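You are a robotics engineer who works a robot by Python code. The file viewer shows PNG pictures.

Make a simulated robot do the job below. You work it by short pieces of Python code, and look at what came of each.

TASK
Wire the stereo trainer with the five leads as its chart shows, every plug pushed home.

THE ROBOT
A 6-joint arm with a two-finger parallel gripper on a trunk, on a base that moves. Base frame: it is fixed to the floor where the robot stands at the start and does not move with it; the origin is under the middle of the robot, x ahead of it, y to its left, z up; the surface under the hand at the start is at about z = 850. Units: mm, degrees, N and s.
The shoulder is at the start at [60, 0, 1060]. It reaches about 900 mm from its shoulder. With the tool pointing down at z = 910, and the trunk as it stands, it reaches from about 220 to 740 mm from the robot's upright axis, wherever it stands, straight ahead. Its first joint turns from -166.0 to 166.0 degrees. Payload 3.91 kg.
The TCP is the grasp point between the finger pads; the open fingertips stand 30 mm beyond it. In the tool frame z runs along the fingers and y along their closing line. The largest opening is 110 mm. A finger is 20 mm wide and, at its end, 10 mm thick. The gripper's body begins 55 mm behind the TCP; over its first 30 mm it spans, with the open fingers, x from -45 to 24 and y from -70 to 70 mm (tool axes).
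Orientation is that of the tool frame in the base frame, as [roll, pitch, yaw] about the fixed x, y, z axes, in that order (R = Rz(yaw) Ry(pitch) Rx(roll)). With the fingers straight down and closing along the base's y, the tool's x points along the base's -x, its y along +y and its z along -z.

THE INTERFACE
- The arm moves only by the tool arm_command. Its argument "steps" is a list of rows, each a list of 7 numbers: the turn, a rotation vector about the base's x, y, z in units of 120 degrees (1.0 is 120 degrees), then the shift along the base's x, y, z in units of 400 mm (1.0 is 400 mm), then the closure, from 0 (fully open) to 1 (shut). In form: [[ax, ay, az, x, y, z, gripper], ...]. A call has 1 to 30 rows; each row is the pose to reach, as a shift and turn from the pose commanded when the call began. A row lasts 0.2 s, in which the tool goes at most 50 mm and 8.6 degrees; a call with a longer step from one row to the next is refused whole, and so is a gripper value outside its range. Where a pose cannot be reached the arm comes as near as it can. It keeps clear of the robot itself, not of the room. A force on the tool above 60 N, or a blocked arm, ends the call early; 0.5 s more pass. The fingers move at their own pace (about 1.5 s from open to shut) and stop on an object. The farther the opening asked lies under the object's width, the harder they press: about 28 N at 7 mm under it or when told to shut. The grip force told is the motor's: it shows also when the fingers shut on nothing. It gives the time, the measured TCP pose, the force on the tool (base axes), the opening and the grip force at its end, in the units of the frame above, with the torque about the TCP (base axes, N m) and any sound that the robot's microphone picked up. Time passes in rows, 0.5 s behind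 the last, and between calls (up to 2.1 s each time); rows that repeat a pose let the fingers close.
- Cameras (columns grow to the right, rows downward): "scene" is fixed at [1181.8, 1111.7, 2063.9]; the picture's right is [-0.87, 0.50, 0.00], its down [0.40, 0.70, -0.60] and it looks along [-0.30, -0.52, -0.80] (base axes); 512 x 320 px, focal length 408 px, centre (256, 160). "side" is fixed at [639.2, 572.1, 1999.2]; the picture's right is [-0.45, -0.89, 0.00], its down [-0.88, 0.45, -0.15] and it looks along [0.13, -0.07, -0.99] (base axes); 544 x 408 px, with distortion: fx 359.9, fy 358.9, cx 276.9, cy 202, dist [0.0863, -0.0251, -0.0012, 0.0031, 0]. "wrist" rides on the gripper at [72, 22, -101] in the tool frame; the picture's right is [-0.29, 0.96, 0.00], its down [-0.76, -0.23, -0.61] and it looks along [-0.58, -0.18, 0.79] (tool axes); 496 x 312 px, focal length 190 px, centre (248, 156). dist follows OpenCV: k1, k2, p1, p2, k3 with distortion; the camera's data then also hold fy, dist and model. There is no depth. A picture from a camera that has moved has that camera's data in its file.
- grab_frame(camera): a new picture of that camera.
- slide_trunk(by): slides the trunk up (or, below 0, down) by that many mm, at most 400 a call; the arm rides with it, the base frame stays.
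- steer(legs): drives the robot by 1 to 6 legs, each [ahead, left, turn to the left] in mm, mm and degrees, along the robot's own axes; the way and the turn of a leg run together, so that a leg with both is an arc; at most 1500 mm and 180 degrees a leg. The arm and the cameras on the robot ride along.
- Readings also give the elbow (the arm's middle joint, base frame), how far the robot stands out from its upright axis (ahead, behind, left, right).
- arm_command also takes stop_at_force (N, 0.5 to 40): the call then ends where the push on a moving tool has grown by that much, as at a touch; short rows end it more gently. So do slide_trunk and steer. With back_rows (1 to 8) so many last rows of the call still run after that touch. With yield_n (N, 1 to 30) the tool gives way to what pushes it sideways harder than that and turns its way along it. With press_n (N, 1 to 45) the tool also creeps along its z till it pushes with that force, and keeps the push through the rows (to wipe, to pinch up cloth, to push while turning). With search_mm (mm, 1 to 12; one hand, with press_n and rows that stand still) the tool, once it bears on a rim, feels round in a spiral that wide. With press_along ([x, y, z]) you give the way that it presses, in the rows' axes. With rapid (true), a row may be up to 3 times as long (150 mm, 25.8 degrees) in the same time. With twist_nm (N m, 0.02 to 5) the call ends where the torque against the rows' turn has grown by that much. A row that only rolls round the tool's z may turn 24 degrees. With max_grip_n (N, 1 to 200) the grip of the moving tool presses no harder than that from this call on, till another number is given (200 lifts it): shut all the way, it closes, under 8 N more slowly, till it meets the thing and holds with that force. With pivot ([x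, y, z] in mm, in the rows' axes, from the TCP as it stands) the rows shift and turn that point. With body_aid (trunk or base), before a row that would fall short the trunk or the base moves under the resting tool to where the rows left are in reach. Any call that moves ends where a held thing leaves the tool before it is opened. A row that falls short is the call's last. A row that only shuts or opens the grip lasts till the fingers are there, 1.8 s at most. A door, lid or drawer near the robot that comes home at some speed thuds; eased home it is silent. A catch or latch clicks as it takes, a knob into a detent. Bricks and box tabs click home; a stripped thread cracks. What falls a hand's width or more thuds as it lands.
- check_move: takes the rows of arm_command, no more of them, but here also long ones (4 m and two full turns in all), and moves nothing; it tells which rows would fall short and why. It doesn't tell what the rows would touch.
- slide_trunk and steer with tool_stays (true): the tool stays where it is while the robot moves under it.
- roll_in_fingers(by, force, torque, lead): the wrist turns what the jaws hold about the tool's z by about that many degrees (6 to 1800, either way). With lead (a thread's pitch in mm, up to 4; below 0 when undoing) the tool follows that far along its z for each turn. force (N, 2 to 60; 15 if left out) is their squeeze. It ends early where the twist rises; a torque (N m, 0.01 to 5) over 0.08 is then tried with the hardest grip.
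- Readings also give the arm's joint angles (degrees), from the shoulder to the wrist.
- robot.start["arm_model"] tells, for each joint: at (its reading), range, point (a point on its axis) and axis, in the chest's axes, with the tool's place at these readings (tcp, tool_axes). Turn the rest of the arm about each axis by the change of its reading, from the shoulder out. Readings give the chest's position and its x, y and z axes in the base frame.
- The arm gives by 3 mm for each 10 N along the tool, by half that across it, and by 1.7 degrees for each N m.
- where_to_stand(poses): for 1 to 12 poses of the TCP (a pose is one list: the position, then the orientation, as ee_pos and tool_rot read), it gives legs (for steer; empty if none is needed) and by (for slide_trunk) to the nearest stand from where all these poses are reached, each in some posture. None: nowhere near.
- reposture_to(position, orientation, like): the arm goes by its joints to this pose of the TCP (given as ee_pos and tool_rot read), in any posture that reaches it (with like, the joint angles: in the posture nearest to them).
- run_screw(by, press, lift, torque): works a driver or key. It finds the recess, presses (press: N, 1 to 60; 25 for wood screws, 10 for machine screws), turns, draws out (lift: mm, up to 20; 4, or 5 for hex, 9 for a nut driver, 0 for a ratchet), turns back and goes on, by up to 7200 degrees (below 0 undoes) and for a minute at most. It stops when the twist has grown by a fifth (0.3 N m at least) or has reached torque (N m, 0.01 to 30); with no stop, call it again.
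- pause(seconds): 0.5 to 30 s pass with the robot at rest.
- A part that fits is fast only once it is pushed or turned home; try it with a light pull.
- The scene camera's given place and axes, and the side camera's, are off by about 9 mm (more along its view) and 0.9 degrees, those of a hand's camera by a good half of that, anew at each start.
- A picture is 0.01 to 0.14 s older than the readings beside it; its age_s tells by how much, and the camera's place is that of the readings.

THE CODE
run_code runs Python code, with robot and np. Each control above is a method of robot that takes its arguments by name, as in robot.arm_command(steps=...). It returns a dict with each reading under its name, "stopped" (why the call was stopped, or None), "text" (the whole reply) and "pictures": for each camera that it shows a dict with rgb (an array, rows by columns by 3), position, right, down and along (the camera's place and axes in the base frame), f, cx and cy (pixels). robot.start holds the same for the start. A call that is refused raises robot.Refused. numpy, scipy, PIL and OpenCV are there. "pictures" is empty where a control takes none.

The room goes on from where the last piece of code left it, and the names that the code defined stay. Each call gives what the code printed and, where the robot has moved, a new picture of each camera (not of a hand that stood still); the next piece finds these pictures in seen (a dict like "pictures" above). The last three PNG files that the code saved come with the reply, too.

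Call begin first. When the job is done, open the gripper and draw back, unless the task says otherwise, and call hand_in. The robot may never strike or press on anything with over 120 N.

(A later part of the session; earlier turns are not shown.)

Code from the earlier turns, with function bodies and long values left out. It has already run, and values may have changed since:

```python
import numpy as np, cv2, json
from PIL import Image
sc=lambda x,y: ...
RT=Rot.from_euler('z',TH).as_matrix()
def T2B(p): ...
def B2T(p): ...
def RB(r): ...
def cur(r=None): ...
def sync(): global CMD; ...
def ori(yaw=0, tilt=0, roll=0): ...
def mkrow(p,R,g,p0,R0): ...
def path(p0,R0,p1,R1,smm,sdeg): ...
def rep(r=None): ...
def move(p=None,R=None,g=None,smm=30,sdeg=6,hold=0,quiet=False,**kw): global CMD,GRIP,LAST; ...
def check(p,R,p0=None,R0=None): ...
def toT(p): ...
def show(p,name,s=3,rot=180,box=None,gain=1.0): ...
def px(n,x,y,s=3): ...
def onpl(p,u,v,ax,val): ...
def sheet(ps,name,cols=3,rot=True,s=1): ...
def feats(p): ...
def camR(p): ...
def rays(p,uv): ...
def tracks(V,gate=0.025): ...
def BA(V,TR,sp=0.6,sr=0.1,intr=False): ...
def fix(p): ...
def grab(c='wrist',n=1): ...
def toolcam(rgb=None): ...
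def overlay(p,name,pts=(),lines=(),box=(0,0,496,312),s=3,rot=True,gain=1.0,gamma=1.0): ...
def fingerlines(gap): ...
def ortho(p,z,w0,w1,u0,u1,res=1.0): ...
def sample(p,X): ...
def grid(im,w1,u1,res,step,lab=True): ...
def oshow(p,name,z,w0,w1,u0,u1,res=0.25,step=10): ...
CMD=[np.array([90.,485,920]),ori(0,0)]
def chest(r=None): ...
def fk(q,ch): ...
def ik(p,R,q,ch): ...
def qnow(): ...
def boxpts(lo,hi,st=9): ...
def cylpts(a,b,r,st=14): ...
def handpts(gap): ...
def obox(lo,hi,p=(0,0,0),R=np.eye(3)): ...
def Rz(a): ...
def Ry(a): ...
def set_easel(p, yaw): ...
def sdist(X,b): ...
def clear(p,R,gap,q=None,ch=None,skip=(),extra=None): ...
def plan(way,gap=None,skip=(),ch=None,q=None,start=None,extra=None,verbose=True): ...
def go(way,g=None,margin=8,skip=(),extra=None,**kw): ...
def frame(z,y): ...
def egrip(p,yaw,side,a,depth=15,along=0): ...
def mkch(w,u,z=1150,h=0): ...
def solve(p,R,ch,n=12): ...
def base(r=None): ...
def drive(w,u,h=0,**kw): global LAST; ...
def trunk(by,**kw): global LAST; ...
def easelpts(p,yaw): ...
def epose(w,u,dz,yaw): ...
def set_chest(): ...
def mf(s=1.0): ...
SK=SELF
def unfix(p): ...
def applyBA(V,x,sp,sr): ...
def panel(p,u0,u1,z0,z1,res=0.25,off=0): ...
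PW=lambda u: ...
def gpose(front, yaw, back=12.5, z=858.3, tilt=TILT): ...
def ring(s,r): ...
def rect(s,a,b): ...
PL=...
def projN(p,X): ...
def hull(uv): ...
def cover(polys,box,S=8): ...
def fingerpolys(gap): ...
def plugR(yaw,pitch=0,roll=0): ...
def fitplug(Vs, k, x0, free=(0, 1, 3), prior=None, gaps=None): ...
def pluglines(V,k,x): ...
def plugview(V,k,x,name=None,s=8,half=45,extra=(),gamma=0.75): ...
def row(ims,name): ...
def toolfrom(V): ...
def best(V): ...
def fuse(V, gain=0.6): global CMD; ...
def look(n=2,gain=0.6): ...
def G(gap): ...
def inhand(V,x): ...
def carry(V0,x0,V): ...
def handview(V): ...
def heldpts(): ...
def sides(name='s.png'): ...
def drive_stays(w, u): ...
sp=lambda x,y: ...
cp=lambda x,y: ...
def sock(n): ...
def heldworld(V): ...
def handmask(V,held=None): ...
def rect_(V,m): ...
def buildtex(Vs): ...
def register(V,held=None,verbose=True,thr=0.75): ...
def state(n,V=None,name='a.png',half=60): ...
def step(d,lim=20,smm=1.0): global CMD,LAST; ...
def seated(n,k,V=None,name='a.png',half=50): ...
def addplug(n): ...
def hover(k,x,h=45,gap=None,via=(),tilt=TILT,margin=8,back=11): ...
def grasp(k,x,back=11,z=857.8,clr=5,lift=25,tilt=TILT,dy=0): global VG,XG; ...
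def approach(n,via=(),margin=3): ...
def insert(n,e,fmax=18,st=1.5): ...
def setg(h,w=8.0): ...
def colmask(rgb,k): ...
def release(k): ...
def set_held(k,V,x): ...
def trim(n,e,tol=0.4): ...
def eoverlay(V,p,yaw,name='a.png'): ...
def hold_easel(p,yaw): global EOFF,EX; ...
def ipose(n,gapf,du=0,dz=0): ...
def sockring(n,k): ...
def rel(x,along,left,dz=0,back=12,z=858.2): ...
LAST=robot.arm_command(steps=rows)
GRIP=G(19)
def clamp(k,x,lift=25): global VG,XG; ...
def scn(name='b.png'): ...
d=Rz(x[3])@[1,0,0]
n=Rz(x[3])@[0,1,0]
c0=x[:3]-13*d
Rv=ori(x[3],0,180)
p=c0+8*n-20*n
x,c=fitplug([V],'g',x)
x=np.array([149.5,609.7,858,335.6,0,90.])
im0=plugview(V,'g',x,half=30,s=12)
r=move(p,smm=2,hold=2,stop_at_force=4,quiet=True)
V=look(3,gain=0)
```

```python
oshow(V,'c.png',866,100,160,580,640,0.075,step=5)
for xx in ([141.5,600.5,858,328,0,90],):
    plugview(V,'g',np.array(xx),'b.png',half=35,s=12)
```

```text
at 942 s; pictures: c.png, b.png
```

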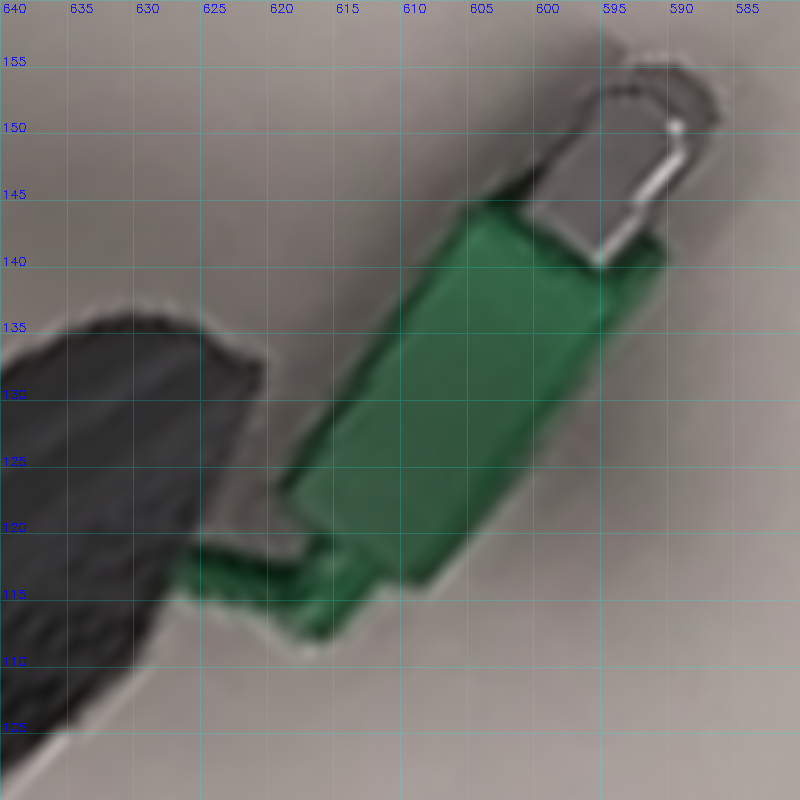

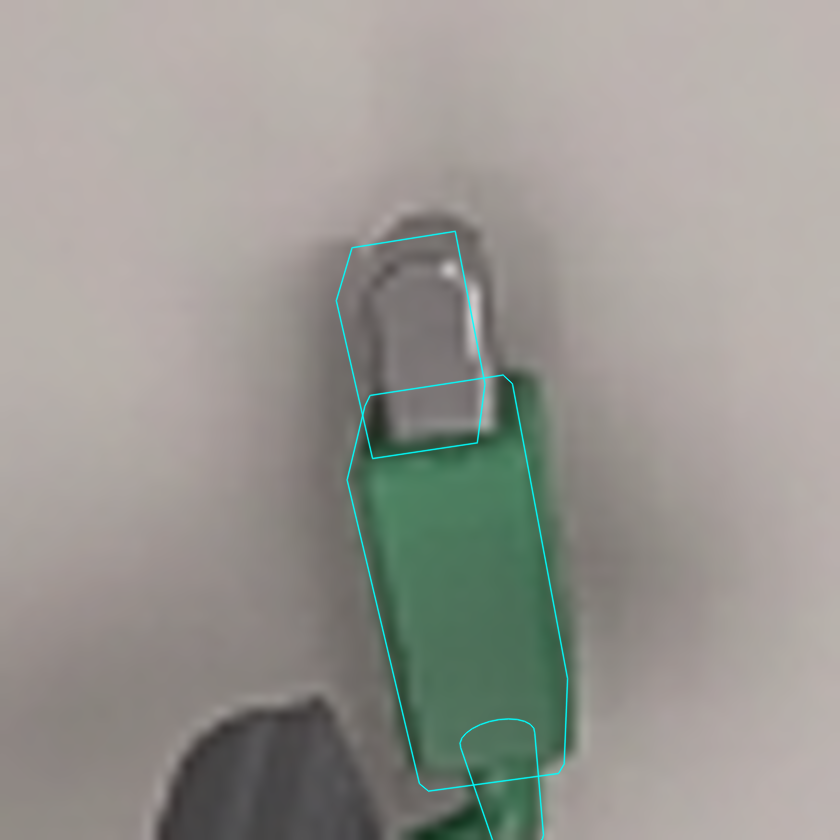

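```python
yaw=325.; c0=np.array([130.4,607.1,866.]); d=Rz(yaw)@[1,0,0]; n=Rz(yaw)@[0,1,0]; x=np.array([141.3,599.5,858,yaw,0,90.])
Rv=ori(yaw,0,180); p=c0+(20.15-3)*n+[0,0,30]
go([(p+[0,0,25],Rv),(p+[0,0,4],Rv)],skip=SK,smm=5,sdeg=3,hold=2)
V=look(); print((V['pose'][0]-p)@n); move(p+[0,0,3],smm=2,hold=2,quiet=True)
for i in range(8):
    f=step([0,0,-0.8],lim=4)
    if LAST['stopped'] or f[2]>1.5: break
V=look(gain=0); print(V['pose'][0]-p,(V['pose'][0]-p)@n); plugview(V,'g',x,'a.png',half=45,s=9)
```

```text
plan: clear [('fingers', 'table', 20), ('body', 'housing', 98), ('body', 'table', 105)] limit 16 err 0.2 q [   0.7   36.9   95.    -0.    48.1 -146.1]
t 945.1 p [140.7 621.3 900.5] z [-0.006, 0.0, -1.0] y [-0.572, -0.82, 0.003] F [ 0.1 -0.4 -0.2] gap 40.3 0.0 q [0.7, 37.1, 0.0, 94.5, 0.0, 48.7, -146.2] stop None {'mean force': [-0.1, 0.5, -0.39]}
  off [1.  0.2 0.4] [0.0, 0.32, 0.16]
0.7185314058717577
  p [140.  621.7 897. ] F [0.  0.2 0.3] T [-0.01, 0.04, 0.0]  []
  p [139.6 622.1 896.5] F [-0.2 -0.1  0.1] T [-0.02, -0.0, 0.01]  []
  p [140.9 622.5 896.8] F [ 0.2 -0.7  2.9] T [-0.08, -0.01, 0.04] STOP []
  off [ 0.2 -1.   0.2] [-0.03, -0.01, 0.01]
[0.9 0.4 1. ] 0.8556373234285356
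at 949 s; pictures: scene, wrist, side, a.png
```

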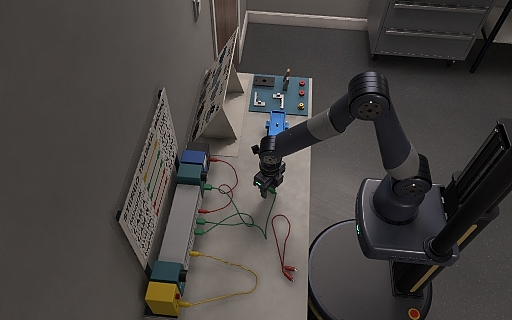

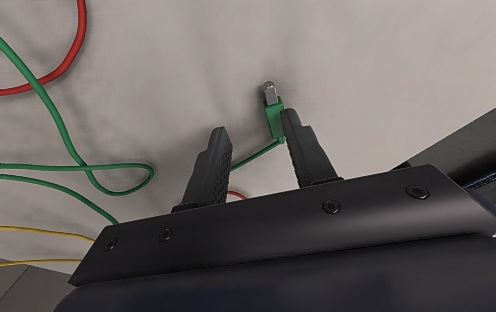

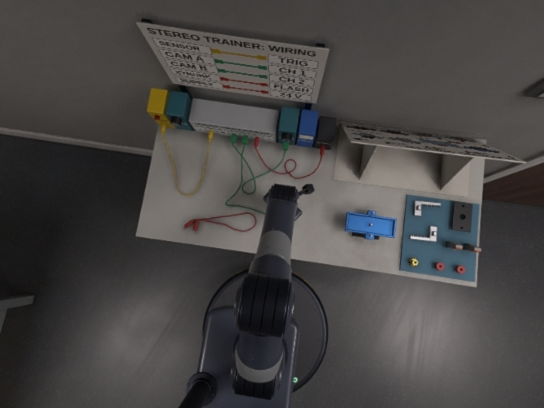

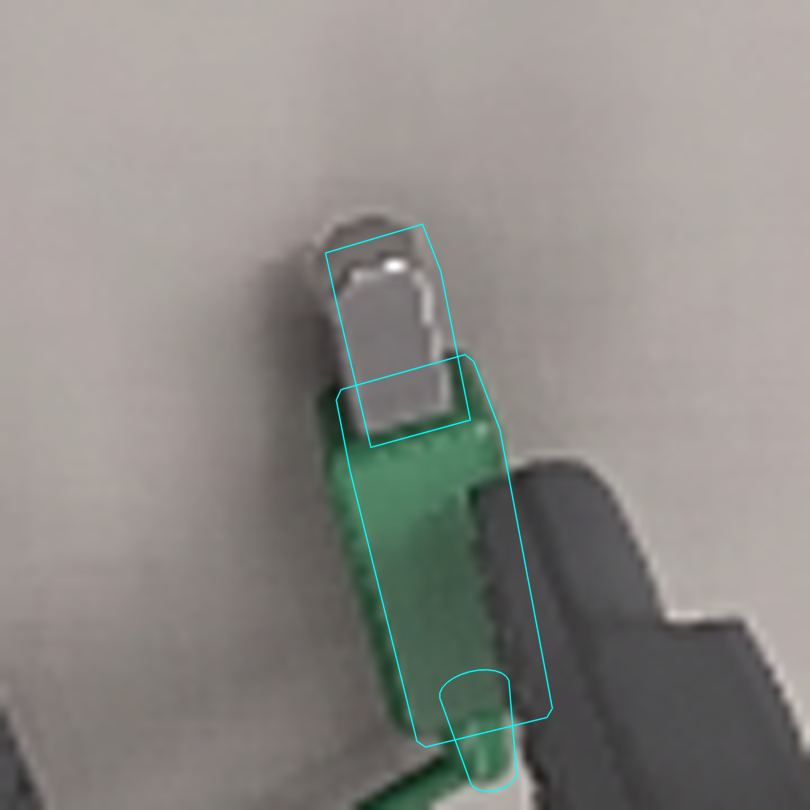

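```python
p0=CMD[0].copy(); R=CMD[1]
W=[p0+[0,0,-0.5],p0+[0,0,-1.0],p0+[0,0,-1.0]]
for a in np.radians(np.arange(-8,58,4)): W.append(p0-n*(16.3*np.sin(a)+3)+[0,0,16.3*np.cos(a)-16-1.0])
e_=W[-1]
W+=[e_-n*2,e_-n*4,e_-n*6+[0,0,1],e_-n*7+[0,0,4],e_-n*7+[0,0,10],e_-n*7+[0,0,18]]
print(len(W),W[-7])
LAST=robot.arm_command(steps=[mkrow(a,R,GRIP,*CMD) for a in W],stop_at_force=12)
if LAST['stopped']: sync()
else: CMD=[W[-1],R]
rep(); move(CMD[0]+[0,0,15]-10*n,smm=5,hold=2,quiet=True)
V=look(); oshow(V,'a.png',862,90,170,560,650,0.1,step=5)
```

```text
26 [131.5 609.  888.9]
t 954.7 p [126.8 601.4 907.2] z [-0.006, 0.0, -1.0] y [-0.574, -0.819, 0.003] F [0.  0.1 0.2] gap 40.3 0.1 q [3.5, 34.7, 0.0, 97.0, 0.0, 48.7, -149.0] stop None {}
  off [-0.2 -1.   0.3] [0.08, 0.06, 0.01]
at 956 s; pictures: scene, wrist, side, a.png
```

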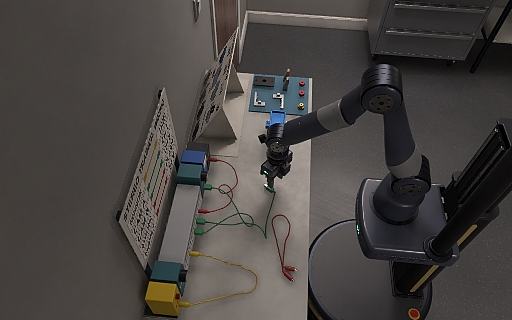

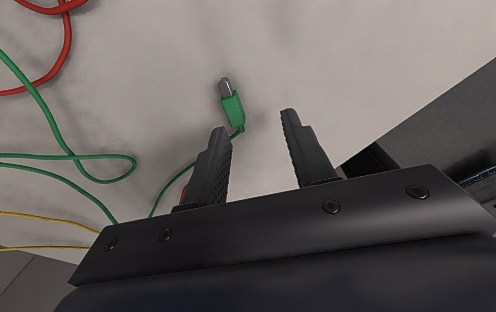

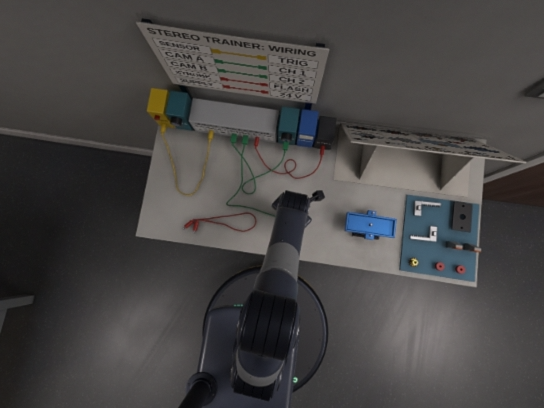

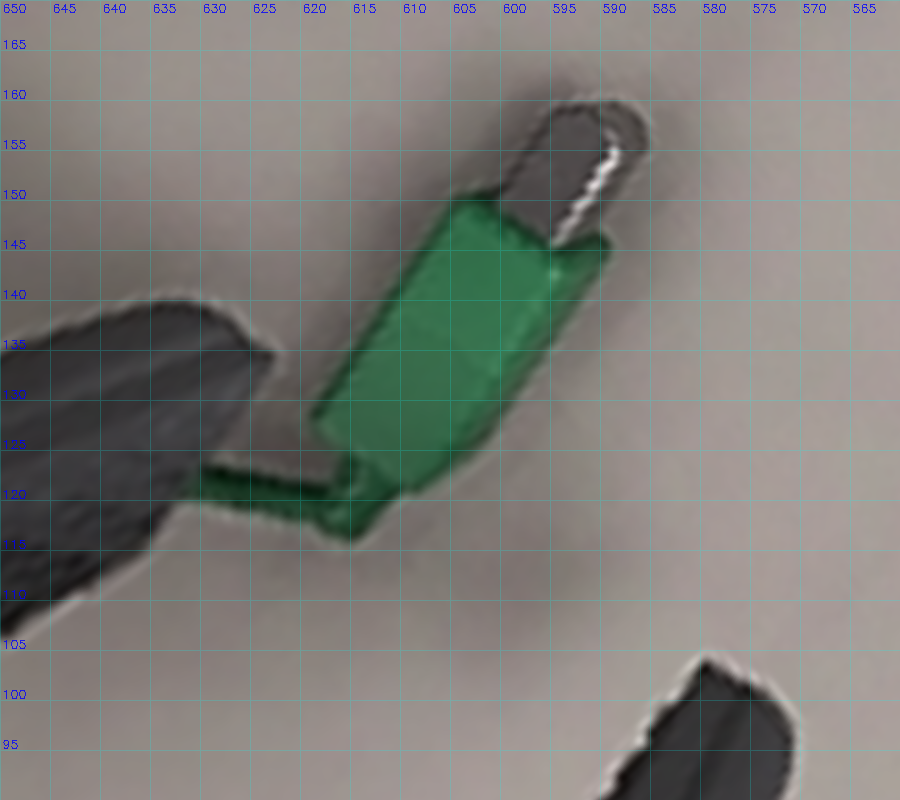

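```python
V=look(gain=0); oshow(V,'a.png',866,105,165,578,638,0.075,step=5)
def lean(c,yaw,th,ov=5.5):
    # plug centre c; hand leaned by th toward the plug's right side
    d=Rz(yaw)@[1,0,0]
    from scipy.spatial.transform import Rotation as Ro
    R=Ro.from_rotvec(np.radians(th)*d).as_matrix()@ori(yaw,0,180)
    return np.array(c,float)-(8-ov+30)*R[:,2],R
for th in (50,-50):
    print(th,lean([120,595,860],285,th)[1][:,2])
    plan([lean([134,606,880],326,0),lean([120,595,880],285,0),lean([120,595,872],285,th),lean([120,595,860],285,th)],gap=12,skip=SK,verbose=2)
```

```text
off [-0.1 -0.4  0.1] [0.03, 0.02, 0.0]
50 [ 0.7  0.2 -0.6]
   q [   2.8   34.8   95.7   -0.    49.5 -149.2]
   q [   4.5   33.3   98.3   -0.    48.4 -109.9]
   q [  19.3   35.2  129.9  135.5   38.4 -256.4]
   q [  19.3   38.1  129.6  137.7   40.4 -259.3]
plan: clear [('fingers', 'table', -1), ('body', 'table', 13), ('cam', 'housing', 59)] limit -87 err 0.2 q [  19.3   38.1  129.6  137.7   40.4 -259.3]
-50 [-0.7 -0.2 -0.6]
   q [   2.8   34.8   95.7   -0.    49.5 -149.2]
   q [   4.5   33.3   98.3   -0.    48.4 -109.9]
   q [  -1.6   63.7   58.8  -11.   106.4 -102.1]
   q [  -1.6   64.9   58.7  -10.9  105.3 -101.9]
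plan: clear [('fingers', 'table', -1), ('fore', 'lensB', 7), ('wj', 'lensB', 12)] limit 9 err 0.2 q [  -1.6   64.9   58.7  -10.9  105.3 -101.9]
at 956 s; pictures: a.png
```

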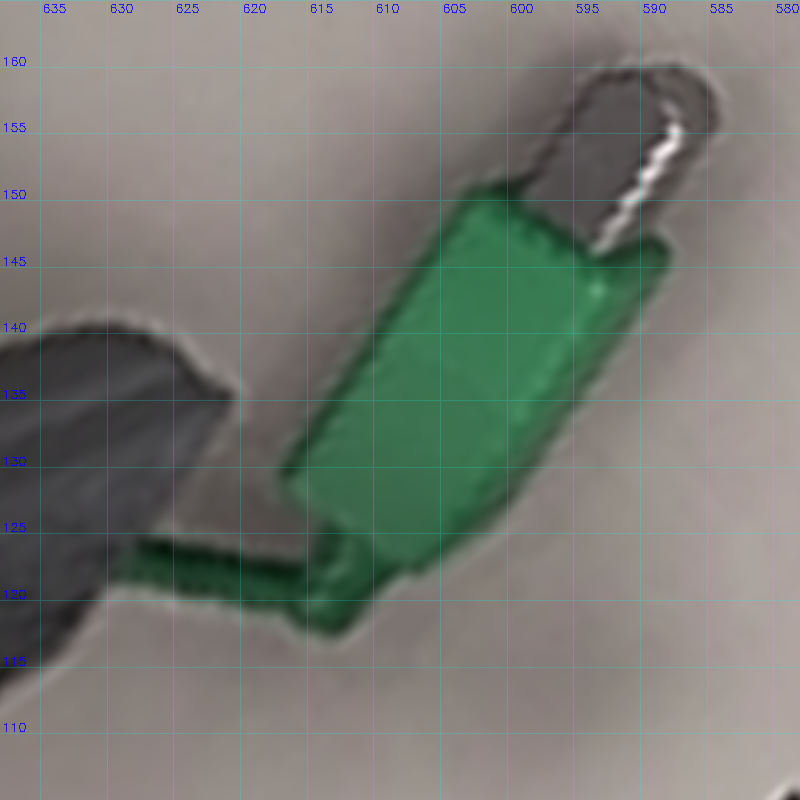

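```python
for yaw in (255,270,300,326):
  for th in (50,-50):
    print(yaw,th,end=' ')
    plan([lean([134,606,880],326,0),lean([120,600,880],yaw,0),lean([120,600,872],yaw,th),lean([120,600,863],yaw,th)],gap=12,skip=SK)
```

```text
255 50 plan: clear [('fingers', 'table', 2), ('body', 'table', 16), ('cam', 'table', 66)] limit 7 err 0.3 q [  -4.8   36.9  132.1 -156.7   39.8   84.4]
255 -50 plan: clear [('fingers', 'table', 2), ('body', 'table', 16), ('fore', 'strobe', 19)] limit 7 err 0.3 q [  7.1  65.3  57.2   6.  107.1 -83.4]
270 50 plan: clear [('fingers', 'table', 2), ('body', 'table', 16), ('cam', 'table', 65)] limit -96 err 0.3 q [   7.2   36.8  132.9  171.    39.9 -267.9]
270 -50 plan: clear [('fingers', 'table', 2), ('fore', 'lensB', 8), ('wj', 'lensB', 9)] limit 6 err 0.3 q [  2.5  65.5  56.7  -2.3 107.7 -92.6]
300 50 plan: clear [('fingers', 'table', 2), ('body', 'table', 16), ('cam', 'housing', 23)] limit -77 err 0.2 q [  25.6   38.6  124.1  109.    42.2 -248.6]
300 -50 plan: clear [('fingers', 'table', 2), ('body', 'table', 16), ('wj', 'lensB', 28)] limit 13 err 0.2 q [  -6.6   62.7   62.9  -18.4  101.3 -109.5]
326 50 plan: clear [('cam', 'housing', -6), ('fingers', 'table', 2), ('body', 'table', 16)] limit -64 err 0.2 q [  30.4   43.1  109.9   71.7   53.7 -235.8]
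326 -50 plan: clear [('fingers', 'table', 2), ('body', 'table', 16), ('wrist', 'table', 67)] limit 22 err 0.2 q [ -13.9   57.5   74.5  -31.2   89.3 -120.1]
at 956 s; pictures: none, as the robot has not moved
```

```python
c0=np.array([136.3,605.0,858.]); yaw=325.5
p,R=lean(c0,yaw,0)
go([(p+[0,0,22],R)],g=G(22),skip=SK,smm=5,sdeg=3,hold=2)
V=look(); r=move(p,R,smm=2,hold=2,stop_at_force=4,quiet=True); assert not r['stopped']
V=look(gain=0); print(V['pose'][0]-p)
move(g=1.0,hold=7)
a=look(gain=0)
go([lean(c0+[0,0,14],yaw,0),lean([125,600,873],312,0),lean([125,600,868],312,-50)],skip=SK,smm=5,sdeg=3,hold=2,margin=3)
b=look()
def crop(V,s=7): return cv2.resize(V['rgb'][70:170,205:305],None,fx=s,fy=s,interpolation=cv2.INTER_CUBIC)
row([crop(a),crop(b)],'a.png')
```

```text
plan: clear [('fingers', 'table', 32), ('body', 'housing', 96), ('cam', 'housing', 114)] limit 23 err 0.2 q [   2.9   35.    95.2   -0.    49.7 -148.8]
t 957.6 p [134.8 605.  911.9] z [0.001, -0.001, -1.0] y [-0.564, -0.826, -0.0] F [0.9 0.6 0.1] gap 21.6 0.0 q [2.9, 35.1, 0.0, 95.2, 0.0, 49.6, -148.9] stop None {'mean force': [0.01, -0.15, -0.14]}
  off [-0.3 -0.  -1. ] [-0.06, -0.09, 0.13]
  off [ 0.2 -1.8  1. ] [0.02, -0.09, 0.15]
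[ 0.2 -1.8  1. ]
t 962.6 p [137.1 604.2 891.7] z [0.0, 0.0, -1.0] y [-0.564, -0.826, -0.0] F [ 0.6  0.2 -0.3] gap 12.8 28.0 q [3.0, 37.6, 0.0, 95.7, 0.0, 46.6, -149.0] stop None {'mean force': [0.01, 0.06, 0.07]}
  off [ 1.3 -1.4  1.5] [-0.03, -0.0, 0.13]
plan: clear [('fingers', 'table', 7), ('body', 'table', 21), ('wj', 'lensB', 53)] limit 18 err 0.2 q [ -10.    60.6   66.5  -24.5   97.4 -115.5]
t 969.1 p [144.4 616.7 888.2] z [-0.569, -0.515, -0.641] y [-0.478, -0.427, 0.767] F [0.1 0.3 0.8] gap 12.8 28.1 q [-10.0, 60.7, 0.0, 66.3, -24.5, 97.6, -115.4] stop None {'mean force': [-0.26, 0.03, 0.51]}
  off [ 1.6 -0.3  0.5] [-0.17, -0.02, -0.09]
at 969 s; pictures: scene, wrist, side, a.png
```

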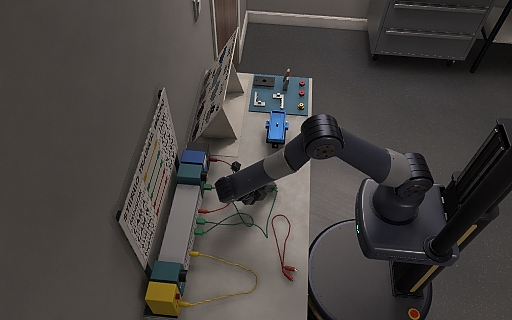

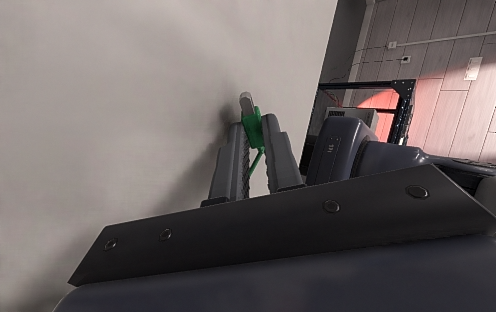

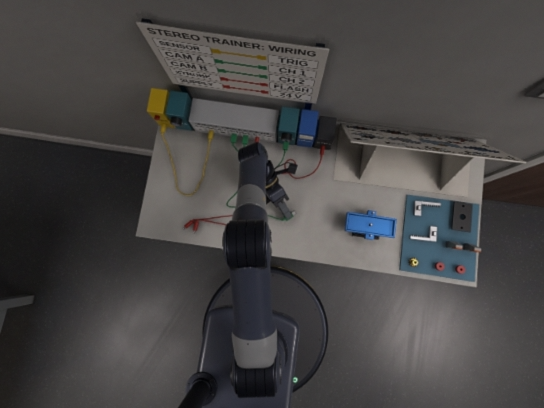

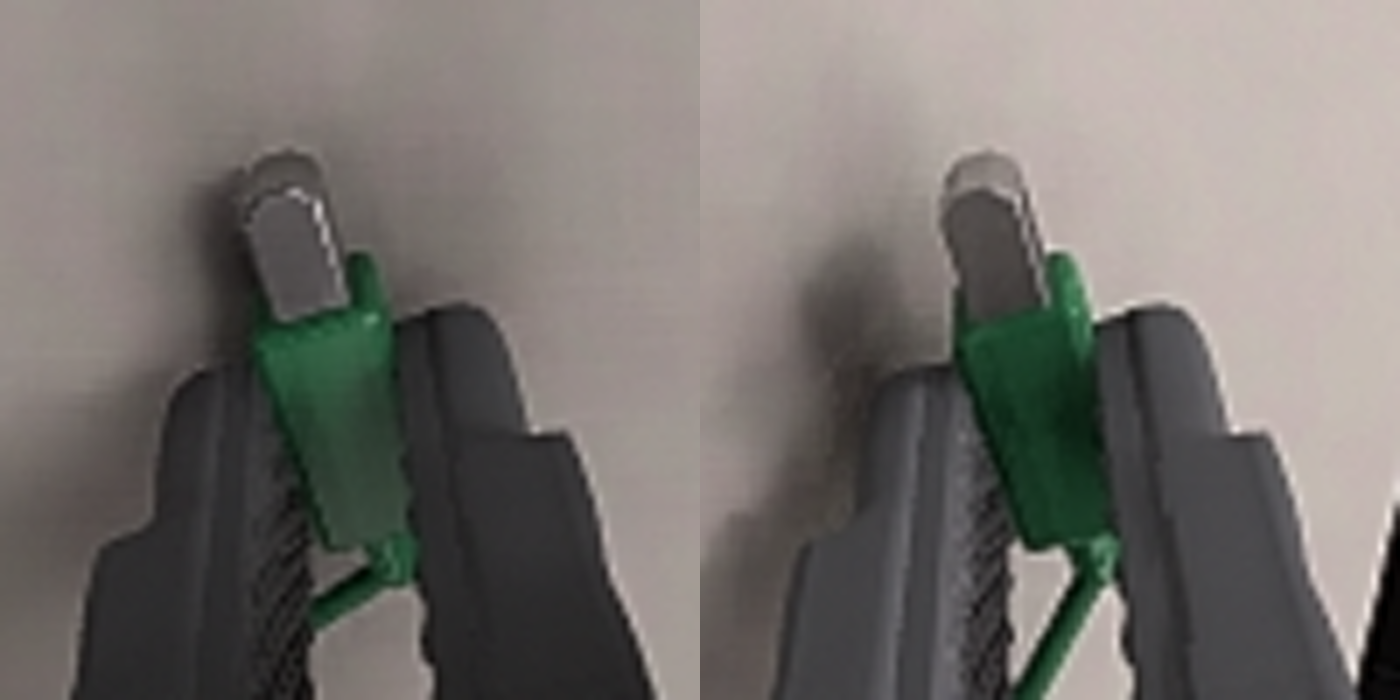

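```python
step([0,0,-4],lim=4,smm=2)
for i in range(8):
    f=step([0,0,-1.0],lim=4)
    if LAST['stopped'] or f[2]>1.5: break
a=look(gain=0)
R=CMD[1]; n=Rz(312)@[0,1,0]
up=R[:,1]*np.sign(R[2,1])
move(CMD[0]+[0,0,0.3],hold=1,quiet=True)
move(CMD[0]+up*1.6,g=G(12.8+3.2),hold=4,quiet=False)
b=look(gain=0)
move(CMD[0]+n*12+[0,0,1.5],smm=1.5,hold=2,quiet=True)
c_=look(gain=0)
row([crop(a,5),crop(b,5),crop(c_,5)],'a.png')
```

```text
p [144.5 616.  883.9] F [0.3 0.  0.1] T [0.01, -0.02, -0.01]  []
  p [143.7 617.  883.7] F [ 0.1 -0.1 -0.2] T [-0.0, -0.01, 0.02]  []
  p [143.7 617.  883.7] F [-0.1  0.1 -0.3] T [0.01, 0.01, -0.01]  []
  p [144.5 617.1 882. ] F [0.1 0.1 0.4] T [0.01, 0.01, 0.0]  []
  p [144.5 617.2 882. ] F [-0.3 -1.2  2.5] T [-0.03, 0.03, 0.0]  []
  off [-0.6 -0.   1.8] [-0.12, -0.02, -0.05]
t 976.6 p [142.2 614.4 883.9] z [-0.569, -0.512, -0.644] y [-0.48, -0.429, 0.765] F [-0.5  0.4  0.2] gap 15.9 0.1 q [-9.9, 60.9, 0.0, 66.8, -24.4, 96.7, -115.2] stop None {'mean force': [-0.68, 0.22, 0.83]}
  off [-0.6 -1.   1.7] [0.11, -0.09, -0.01]
  off [ 0.3 -1.1  1.4] [0.12, -0.11, -0.05]
at 979 s; pictures: scene, wrist, side, a.png
```

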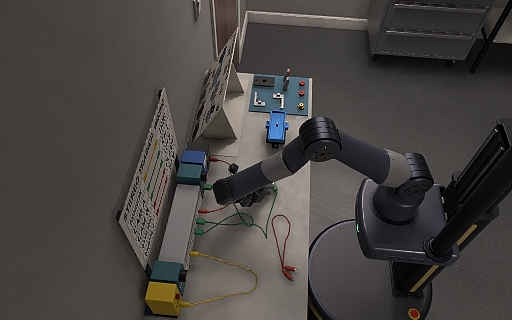

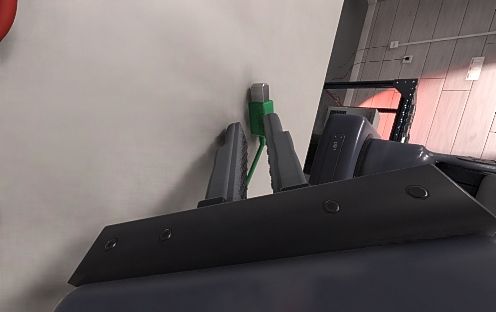

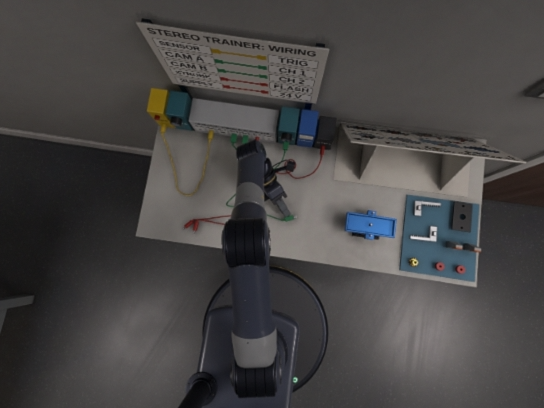

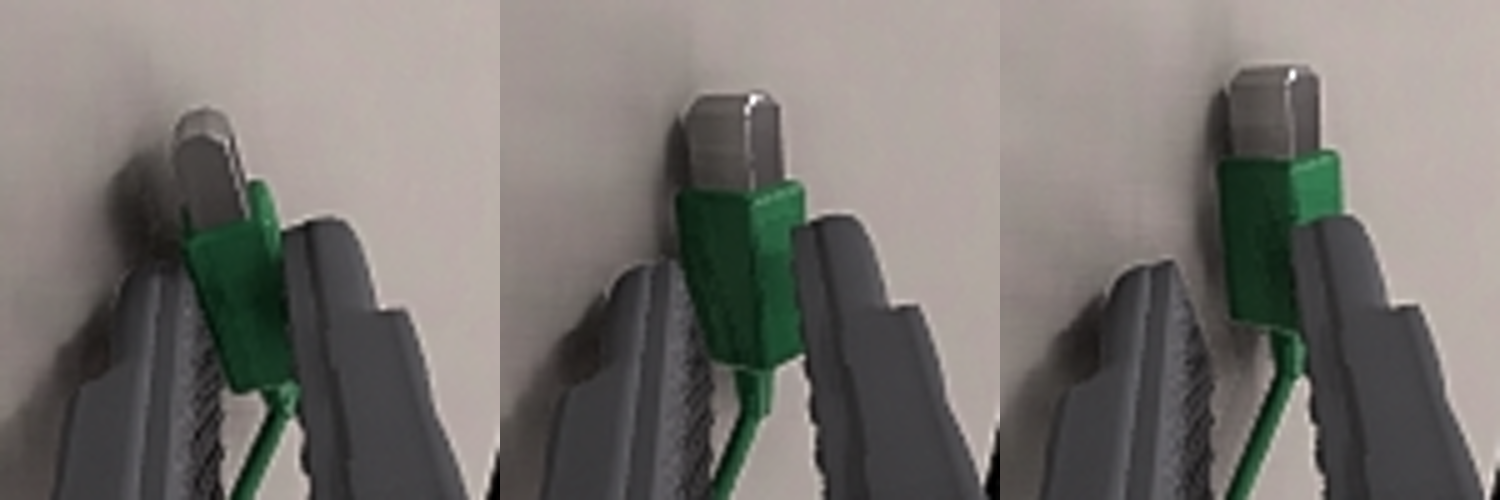

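```python
move(CMD[0]+[0,0,40],smm=6,quiet=True)
x=hover('g',[134,590,856,312],via=[([120,610,960],ori(312,10,180))])
```

```text
plan: clear [('fingers', 'table', 37), ('body', 'table', 65), ('cam', 'lensB', 85)] limit 18 err 0.0 q [-15.   29.  115.7 -70.7  37.2 -57.9]
t 986.0 p [113.5 613.1 926. ] z [0.431, -0.476, -0.767] y [-0.742, -0.67, -0.001] F [ 1.  -0.  -1.4] gap 33.8 0.1 q [-14.9, 29.0, 0.0, 115.7, -70.7, 37.1, -57.9] stop None {'mean force': [-0.12, -0.01, -0.31]}
  off [ 0.3 -0.1  0.1] [0.07, 0.0, 0.07]
  plug [127.9 584.  856.  294.7   0.    0. ] 18.9
at 986 s; pictures: scene, wrist, side, a.png
```

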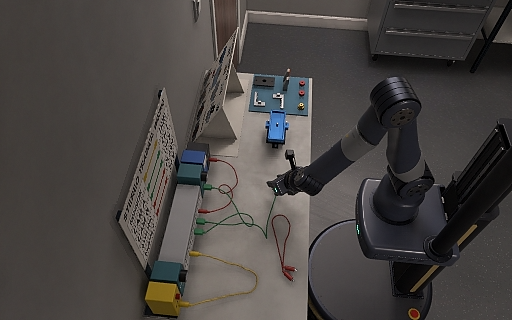

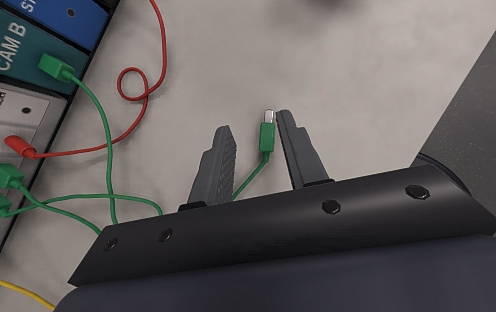

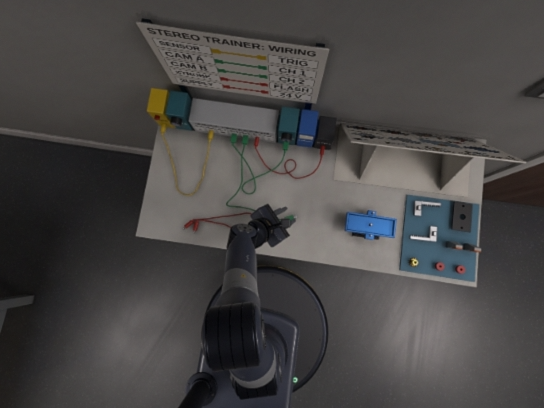

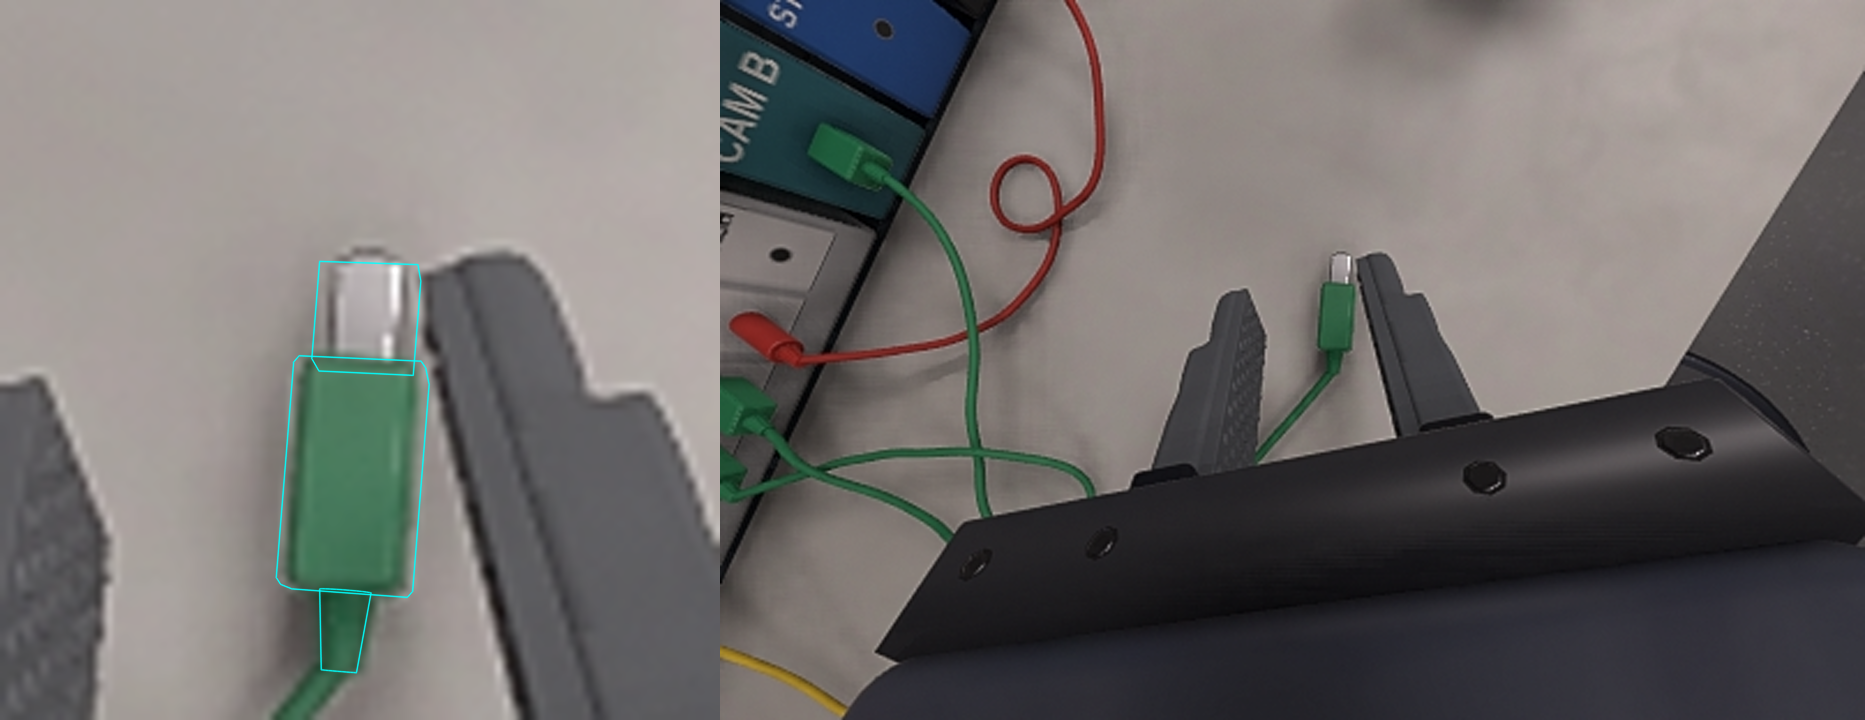

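```python
V=look(); x,c=fitplug([V],'g',[127.9,584,858,294.7,0,90]); print(x,c); im0=plugview(V,'g',x,s=6)
d=Rz(x[3])@[1,0,0]; n=Rz(x[3])@[0,1,0]; c0=x[:3]-12*d
Rv=ori(x[3],0,180)
p=c0-8.5*n+20*n; p[2]=859.5+30
go([(p+[0,0,40],Rv),(p+[0,0,14],Rv)],g=G(40),skip=SK,smm=8,sdeg=3,hold=2)
V=look()
r=move(p,smm=2,hold=2,stop_at_force=4,quiet=True); assert not r['stopped']
V=look(); print(V['pose'][0]-p)
move(p+2.5*n,smm=1.2,quiet=True); move(p+8*n+[0,0,4],smm=1.2,hold=1,quiet=True)
im1=plugview(look(gain=0),'g',x,s=6)
move(p+16*n+[0,0,8.5],smm=1.2,quiet=True); move(p+22*n+[0,0,10],smm=1.5,hold=1,quiet=True)
move(p+16*n+[0,0,35],smm=6,hold=2)
V=look(); row([im0,im1,plugview(V,'g',x,s=6)],'a.png'); oshow(V,'b.png',862,90,170,550,640,0.125,step=5)
```

```text
off [ 0.1 -0.   0. ] [0.03, 0.0, 0.03]
[127.4 584.5 858.  294.3   0.   90. ] 8.99343204498291
plan: clear [('fingers', 'table', 24), ('cam', 'housing', 93), ('body', 'table', 95)] limit 38 err 0.2 q [   3.7   35.8   96.1    0.    48.1 -118.4]
t 990.7 p [132.  600.3 902.5] z [-0.001, 0.002, -1.0] y [-0.912, -0.41, 0.0] F [ 0.5  0.6 -0.6] gap 39.8 0.0 q [3.7, 35.6, 0.0, 96.4, 0.1, 48.1, -118.3] stop None {'mean force': [0.08, 0.21, -0.4]}
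  off [-1.1 -0.2 -0.5] [0.08, 0.04, -0.1]
  off [-0.2  0.4  0.6] [0.05, 0.06, -0.05]
[-0.2  0.4  0.6]
  off [-0.5  0.6  0.4] [-0.04, 0.02, 0.03]
t 1000.1 p [146.4 605.2 924.7] z [-0.001, 0.002, -1.0] y [-0.912, -0.41, 0.0] F [0.6 0.2 0.1] gap 39.8 0.1 q [2.7, 34.9, 0.0, 92.6, 0.1, 52.5, -117.3] stop None {'mean force': [-0.62, 0.11, 0.22]}
  off [-0.9 -1.3  0.3] [0.01, 0.04, -0.02]
at 1000 s; pictures: scene, wrist, side, a.png, b.png
```

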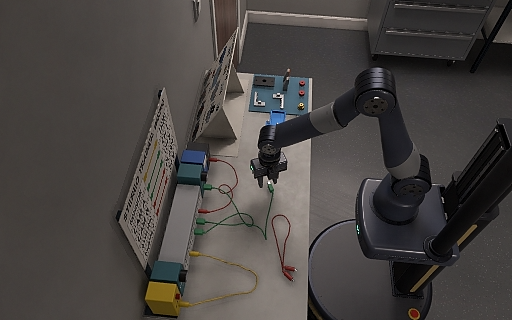

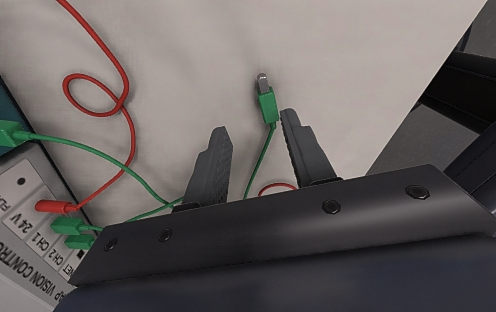

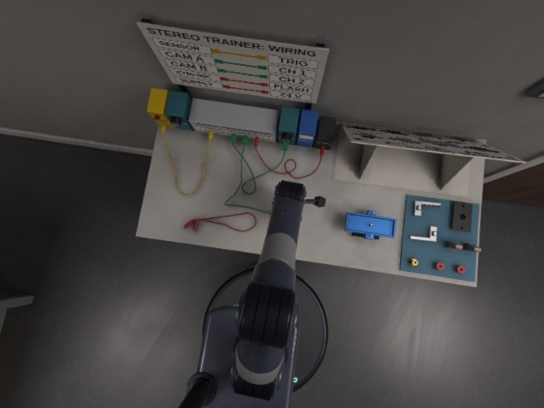

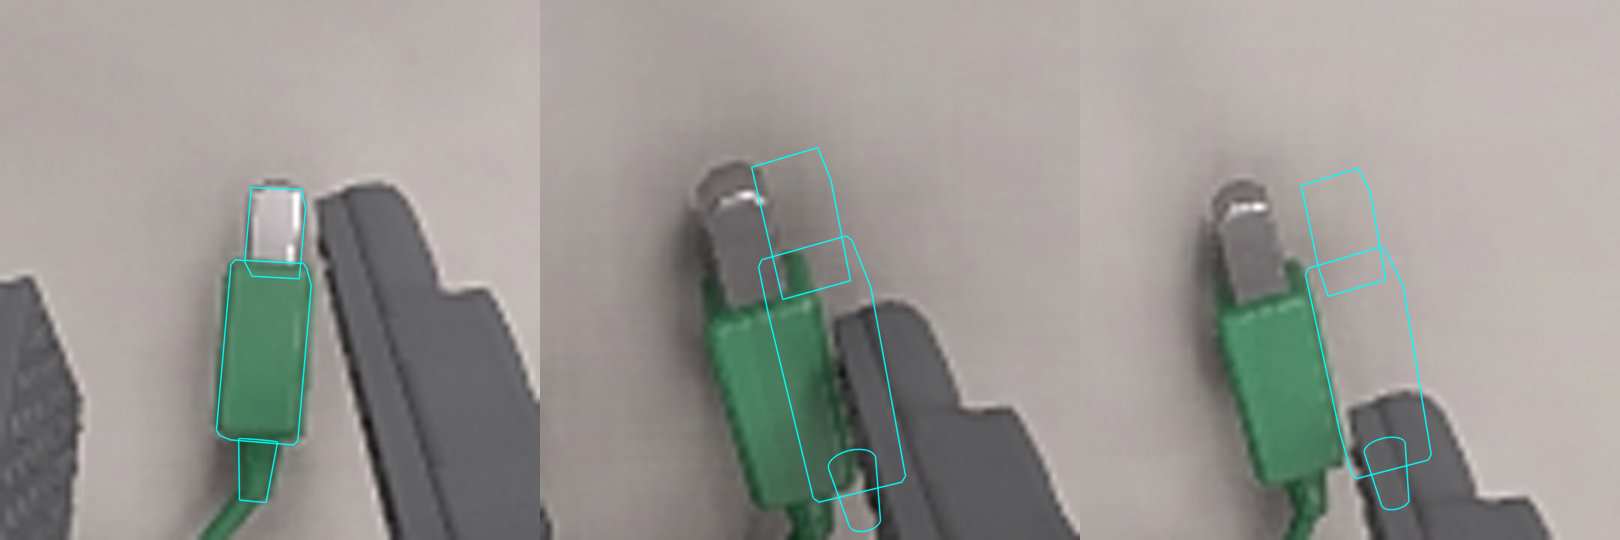

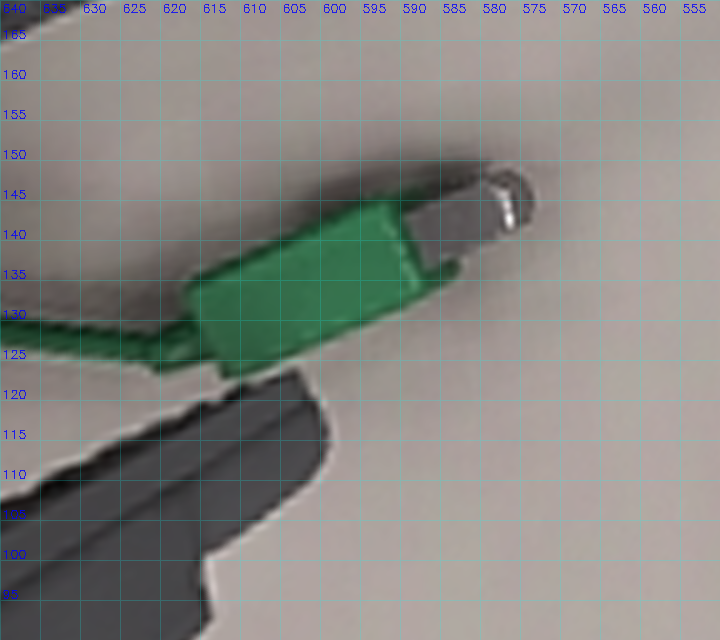

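```python
def topface(V,x0):
    oshow(V,'b.png',866,x0[0]-45,x0[0]+25,x0[1]-25,x0[1]+45,0.0875,step=5)
x=np.array([139.3,588.7,858,293.5,0,90.])
d=Rz(x[3])@[1,0,0]; n=Rz(x[3])@[0,1,0]; c0=x[:3]-13*d; c0[2]=866
Rv=ori(x[3],0,180); p=c0-(19.9-2.5)*n+[0,0,30]
go([(p+[0,0,20],Rv),(p+[0,0,5],Rv)],skip=SK,smm=5,sdeg=3,hold=2)
V=look(); print((V['pose'][0]-p)@n); plugview(V,'g',x,'a.png',half=45,s=9); topface(V,x)
```

```text
plan: clear [('fingers', 'table', 21), ('cam', 'housing', 86), ('body', 'table', 106)] limit 53 err 0.3 q [   4.7   34.4   99.2   -0.    46.4 -118.6]
t 1003.1 p [118.9 594.7 902.1] z [-0.0, -0.0, -1.0] y [-0.916, -0.4, 0.0] F [0.5 0.3 0. ] gap 39.8 0.1 q [4.5, 34.4, 0.0, 99.0, 0.1, 46.6, -118.6] stop None {'mean force': [0.32, 0.01, -0.31]}
  off [0.4 0.2 0.8] [-0.0, 0.0, 0.1]
0.4063893563901069
at 1003 s; pictures: scene, wrist, side, a.png, b.png
```

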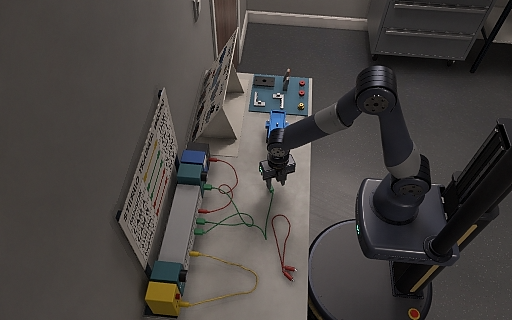

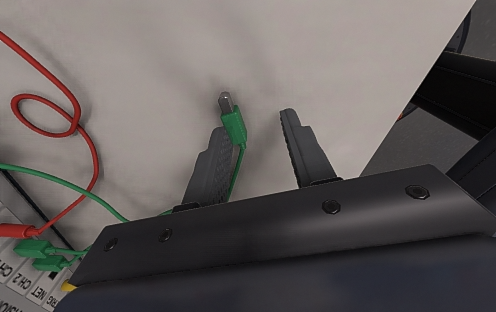

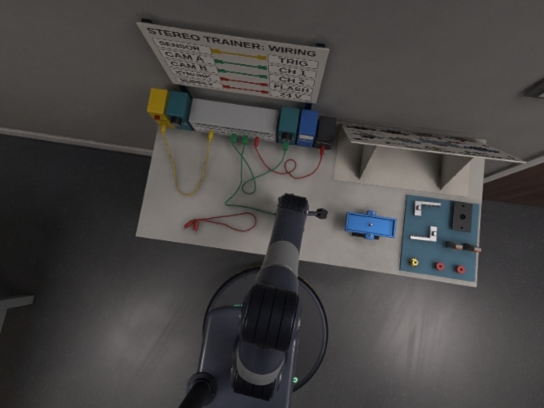

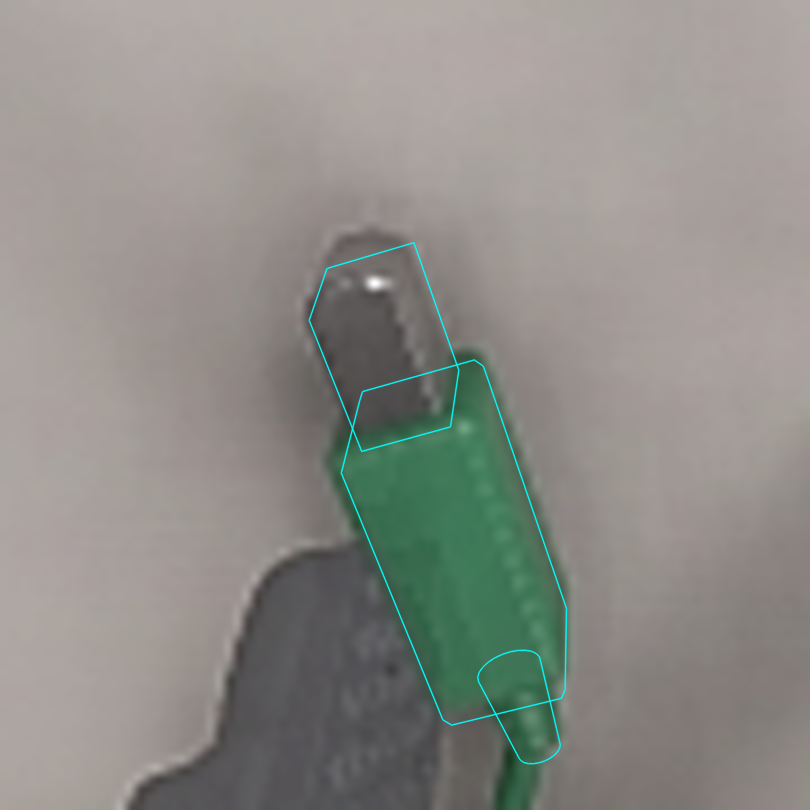

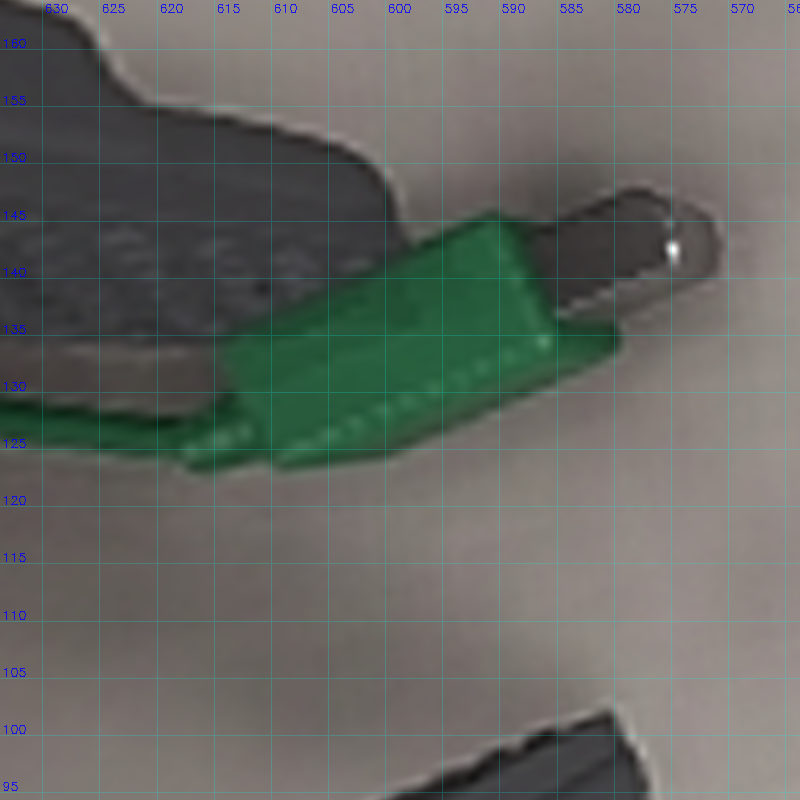

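```python
move(p+[0,0,2.5],smm=2,hold=2,quiet=True)
for i in range(8):
    f=step([0,0,-0.8],lim=5)
    if LAST['stopped'] or f[2]>2.0: break
ims=[crop(look(gain=0),4)]
p0=cur()[0].copy(); p0[:2]=CMD[0][:2]; R=CMD[1]; print(p0,CMD[0])
def rows(W,**kw):
    global LAST,CMD
    LAST=robot.arm_command(steps=[mkrow(a,R,GRIP,*CMD) for a in W],**kw)
    if LAST['stopped']: sync()
    else: CMD=[np.array(W[-1]),R]
    print(cur()[0]-p0,RT.T@np.array(LAST.get('mean force',LAST['force'])),LAST['stopped'])
def arc(a): a=np.radians(a); return p0+n*(16.4*np.sin(a)+3.5)+[0,0,16.4*np.cos(a)-16-1.2]
for a0,a1 in ((-12,12),(12,30),(30,48)):
    rows([arc(a) for a in np.arange(a0,a1+1,3)]+[arc(a1)]*2,stop_at_force=12); ims.append(crop(look(gain=0),4))
row(ims,'a.png')
```

```text
p [117.1 595.6 897.3] F [-0.4 -0.   0.3] T [0.02, -0.01, -0.03]  []
  p [118.7 593.3 897.6] F [-0.4  0.1  2.6] T [-0.0, -0.09, -0.01]  []
  off [0.2 0.1 0.6] [0.05, -0.13, 0.06]
[118.2 593.7 897.6] [118.2 593.7 896.9]
[ 6.   2.9 -0.4] [0.5 0.5 2.7] None
  off [-0.2  0.1  1.1] [0.08, -0.13, 0.04]
[10.2  6.8 -4. ] [ 0.2 -0.2  0.1] None
  off [ 0.1  1.5 -0.6] [0.02, -0.02, 0.04]
[15.3  7.2 -5.6] [ 0.1 -0.2 -0.1] None
  off [0.6 1.1 0.5] [0.03, 0.0, 0.03]
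at 1012 s; pictures: scene, wrist, side, a.png
```

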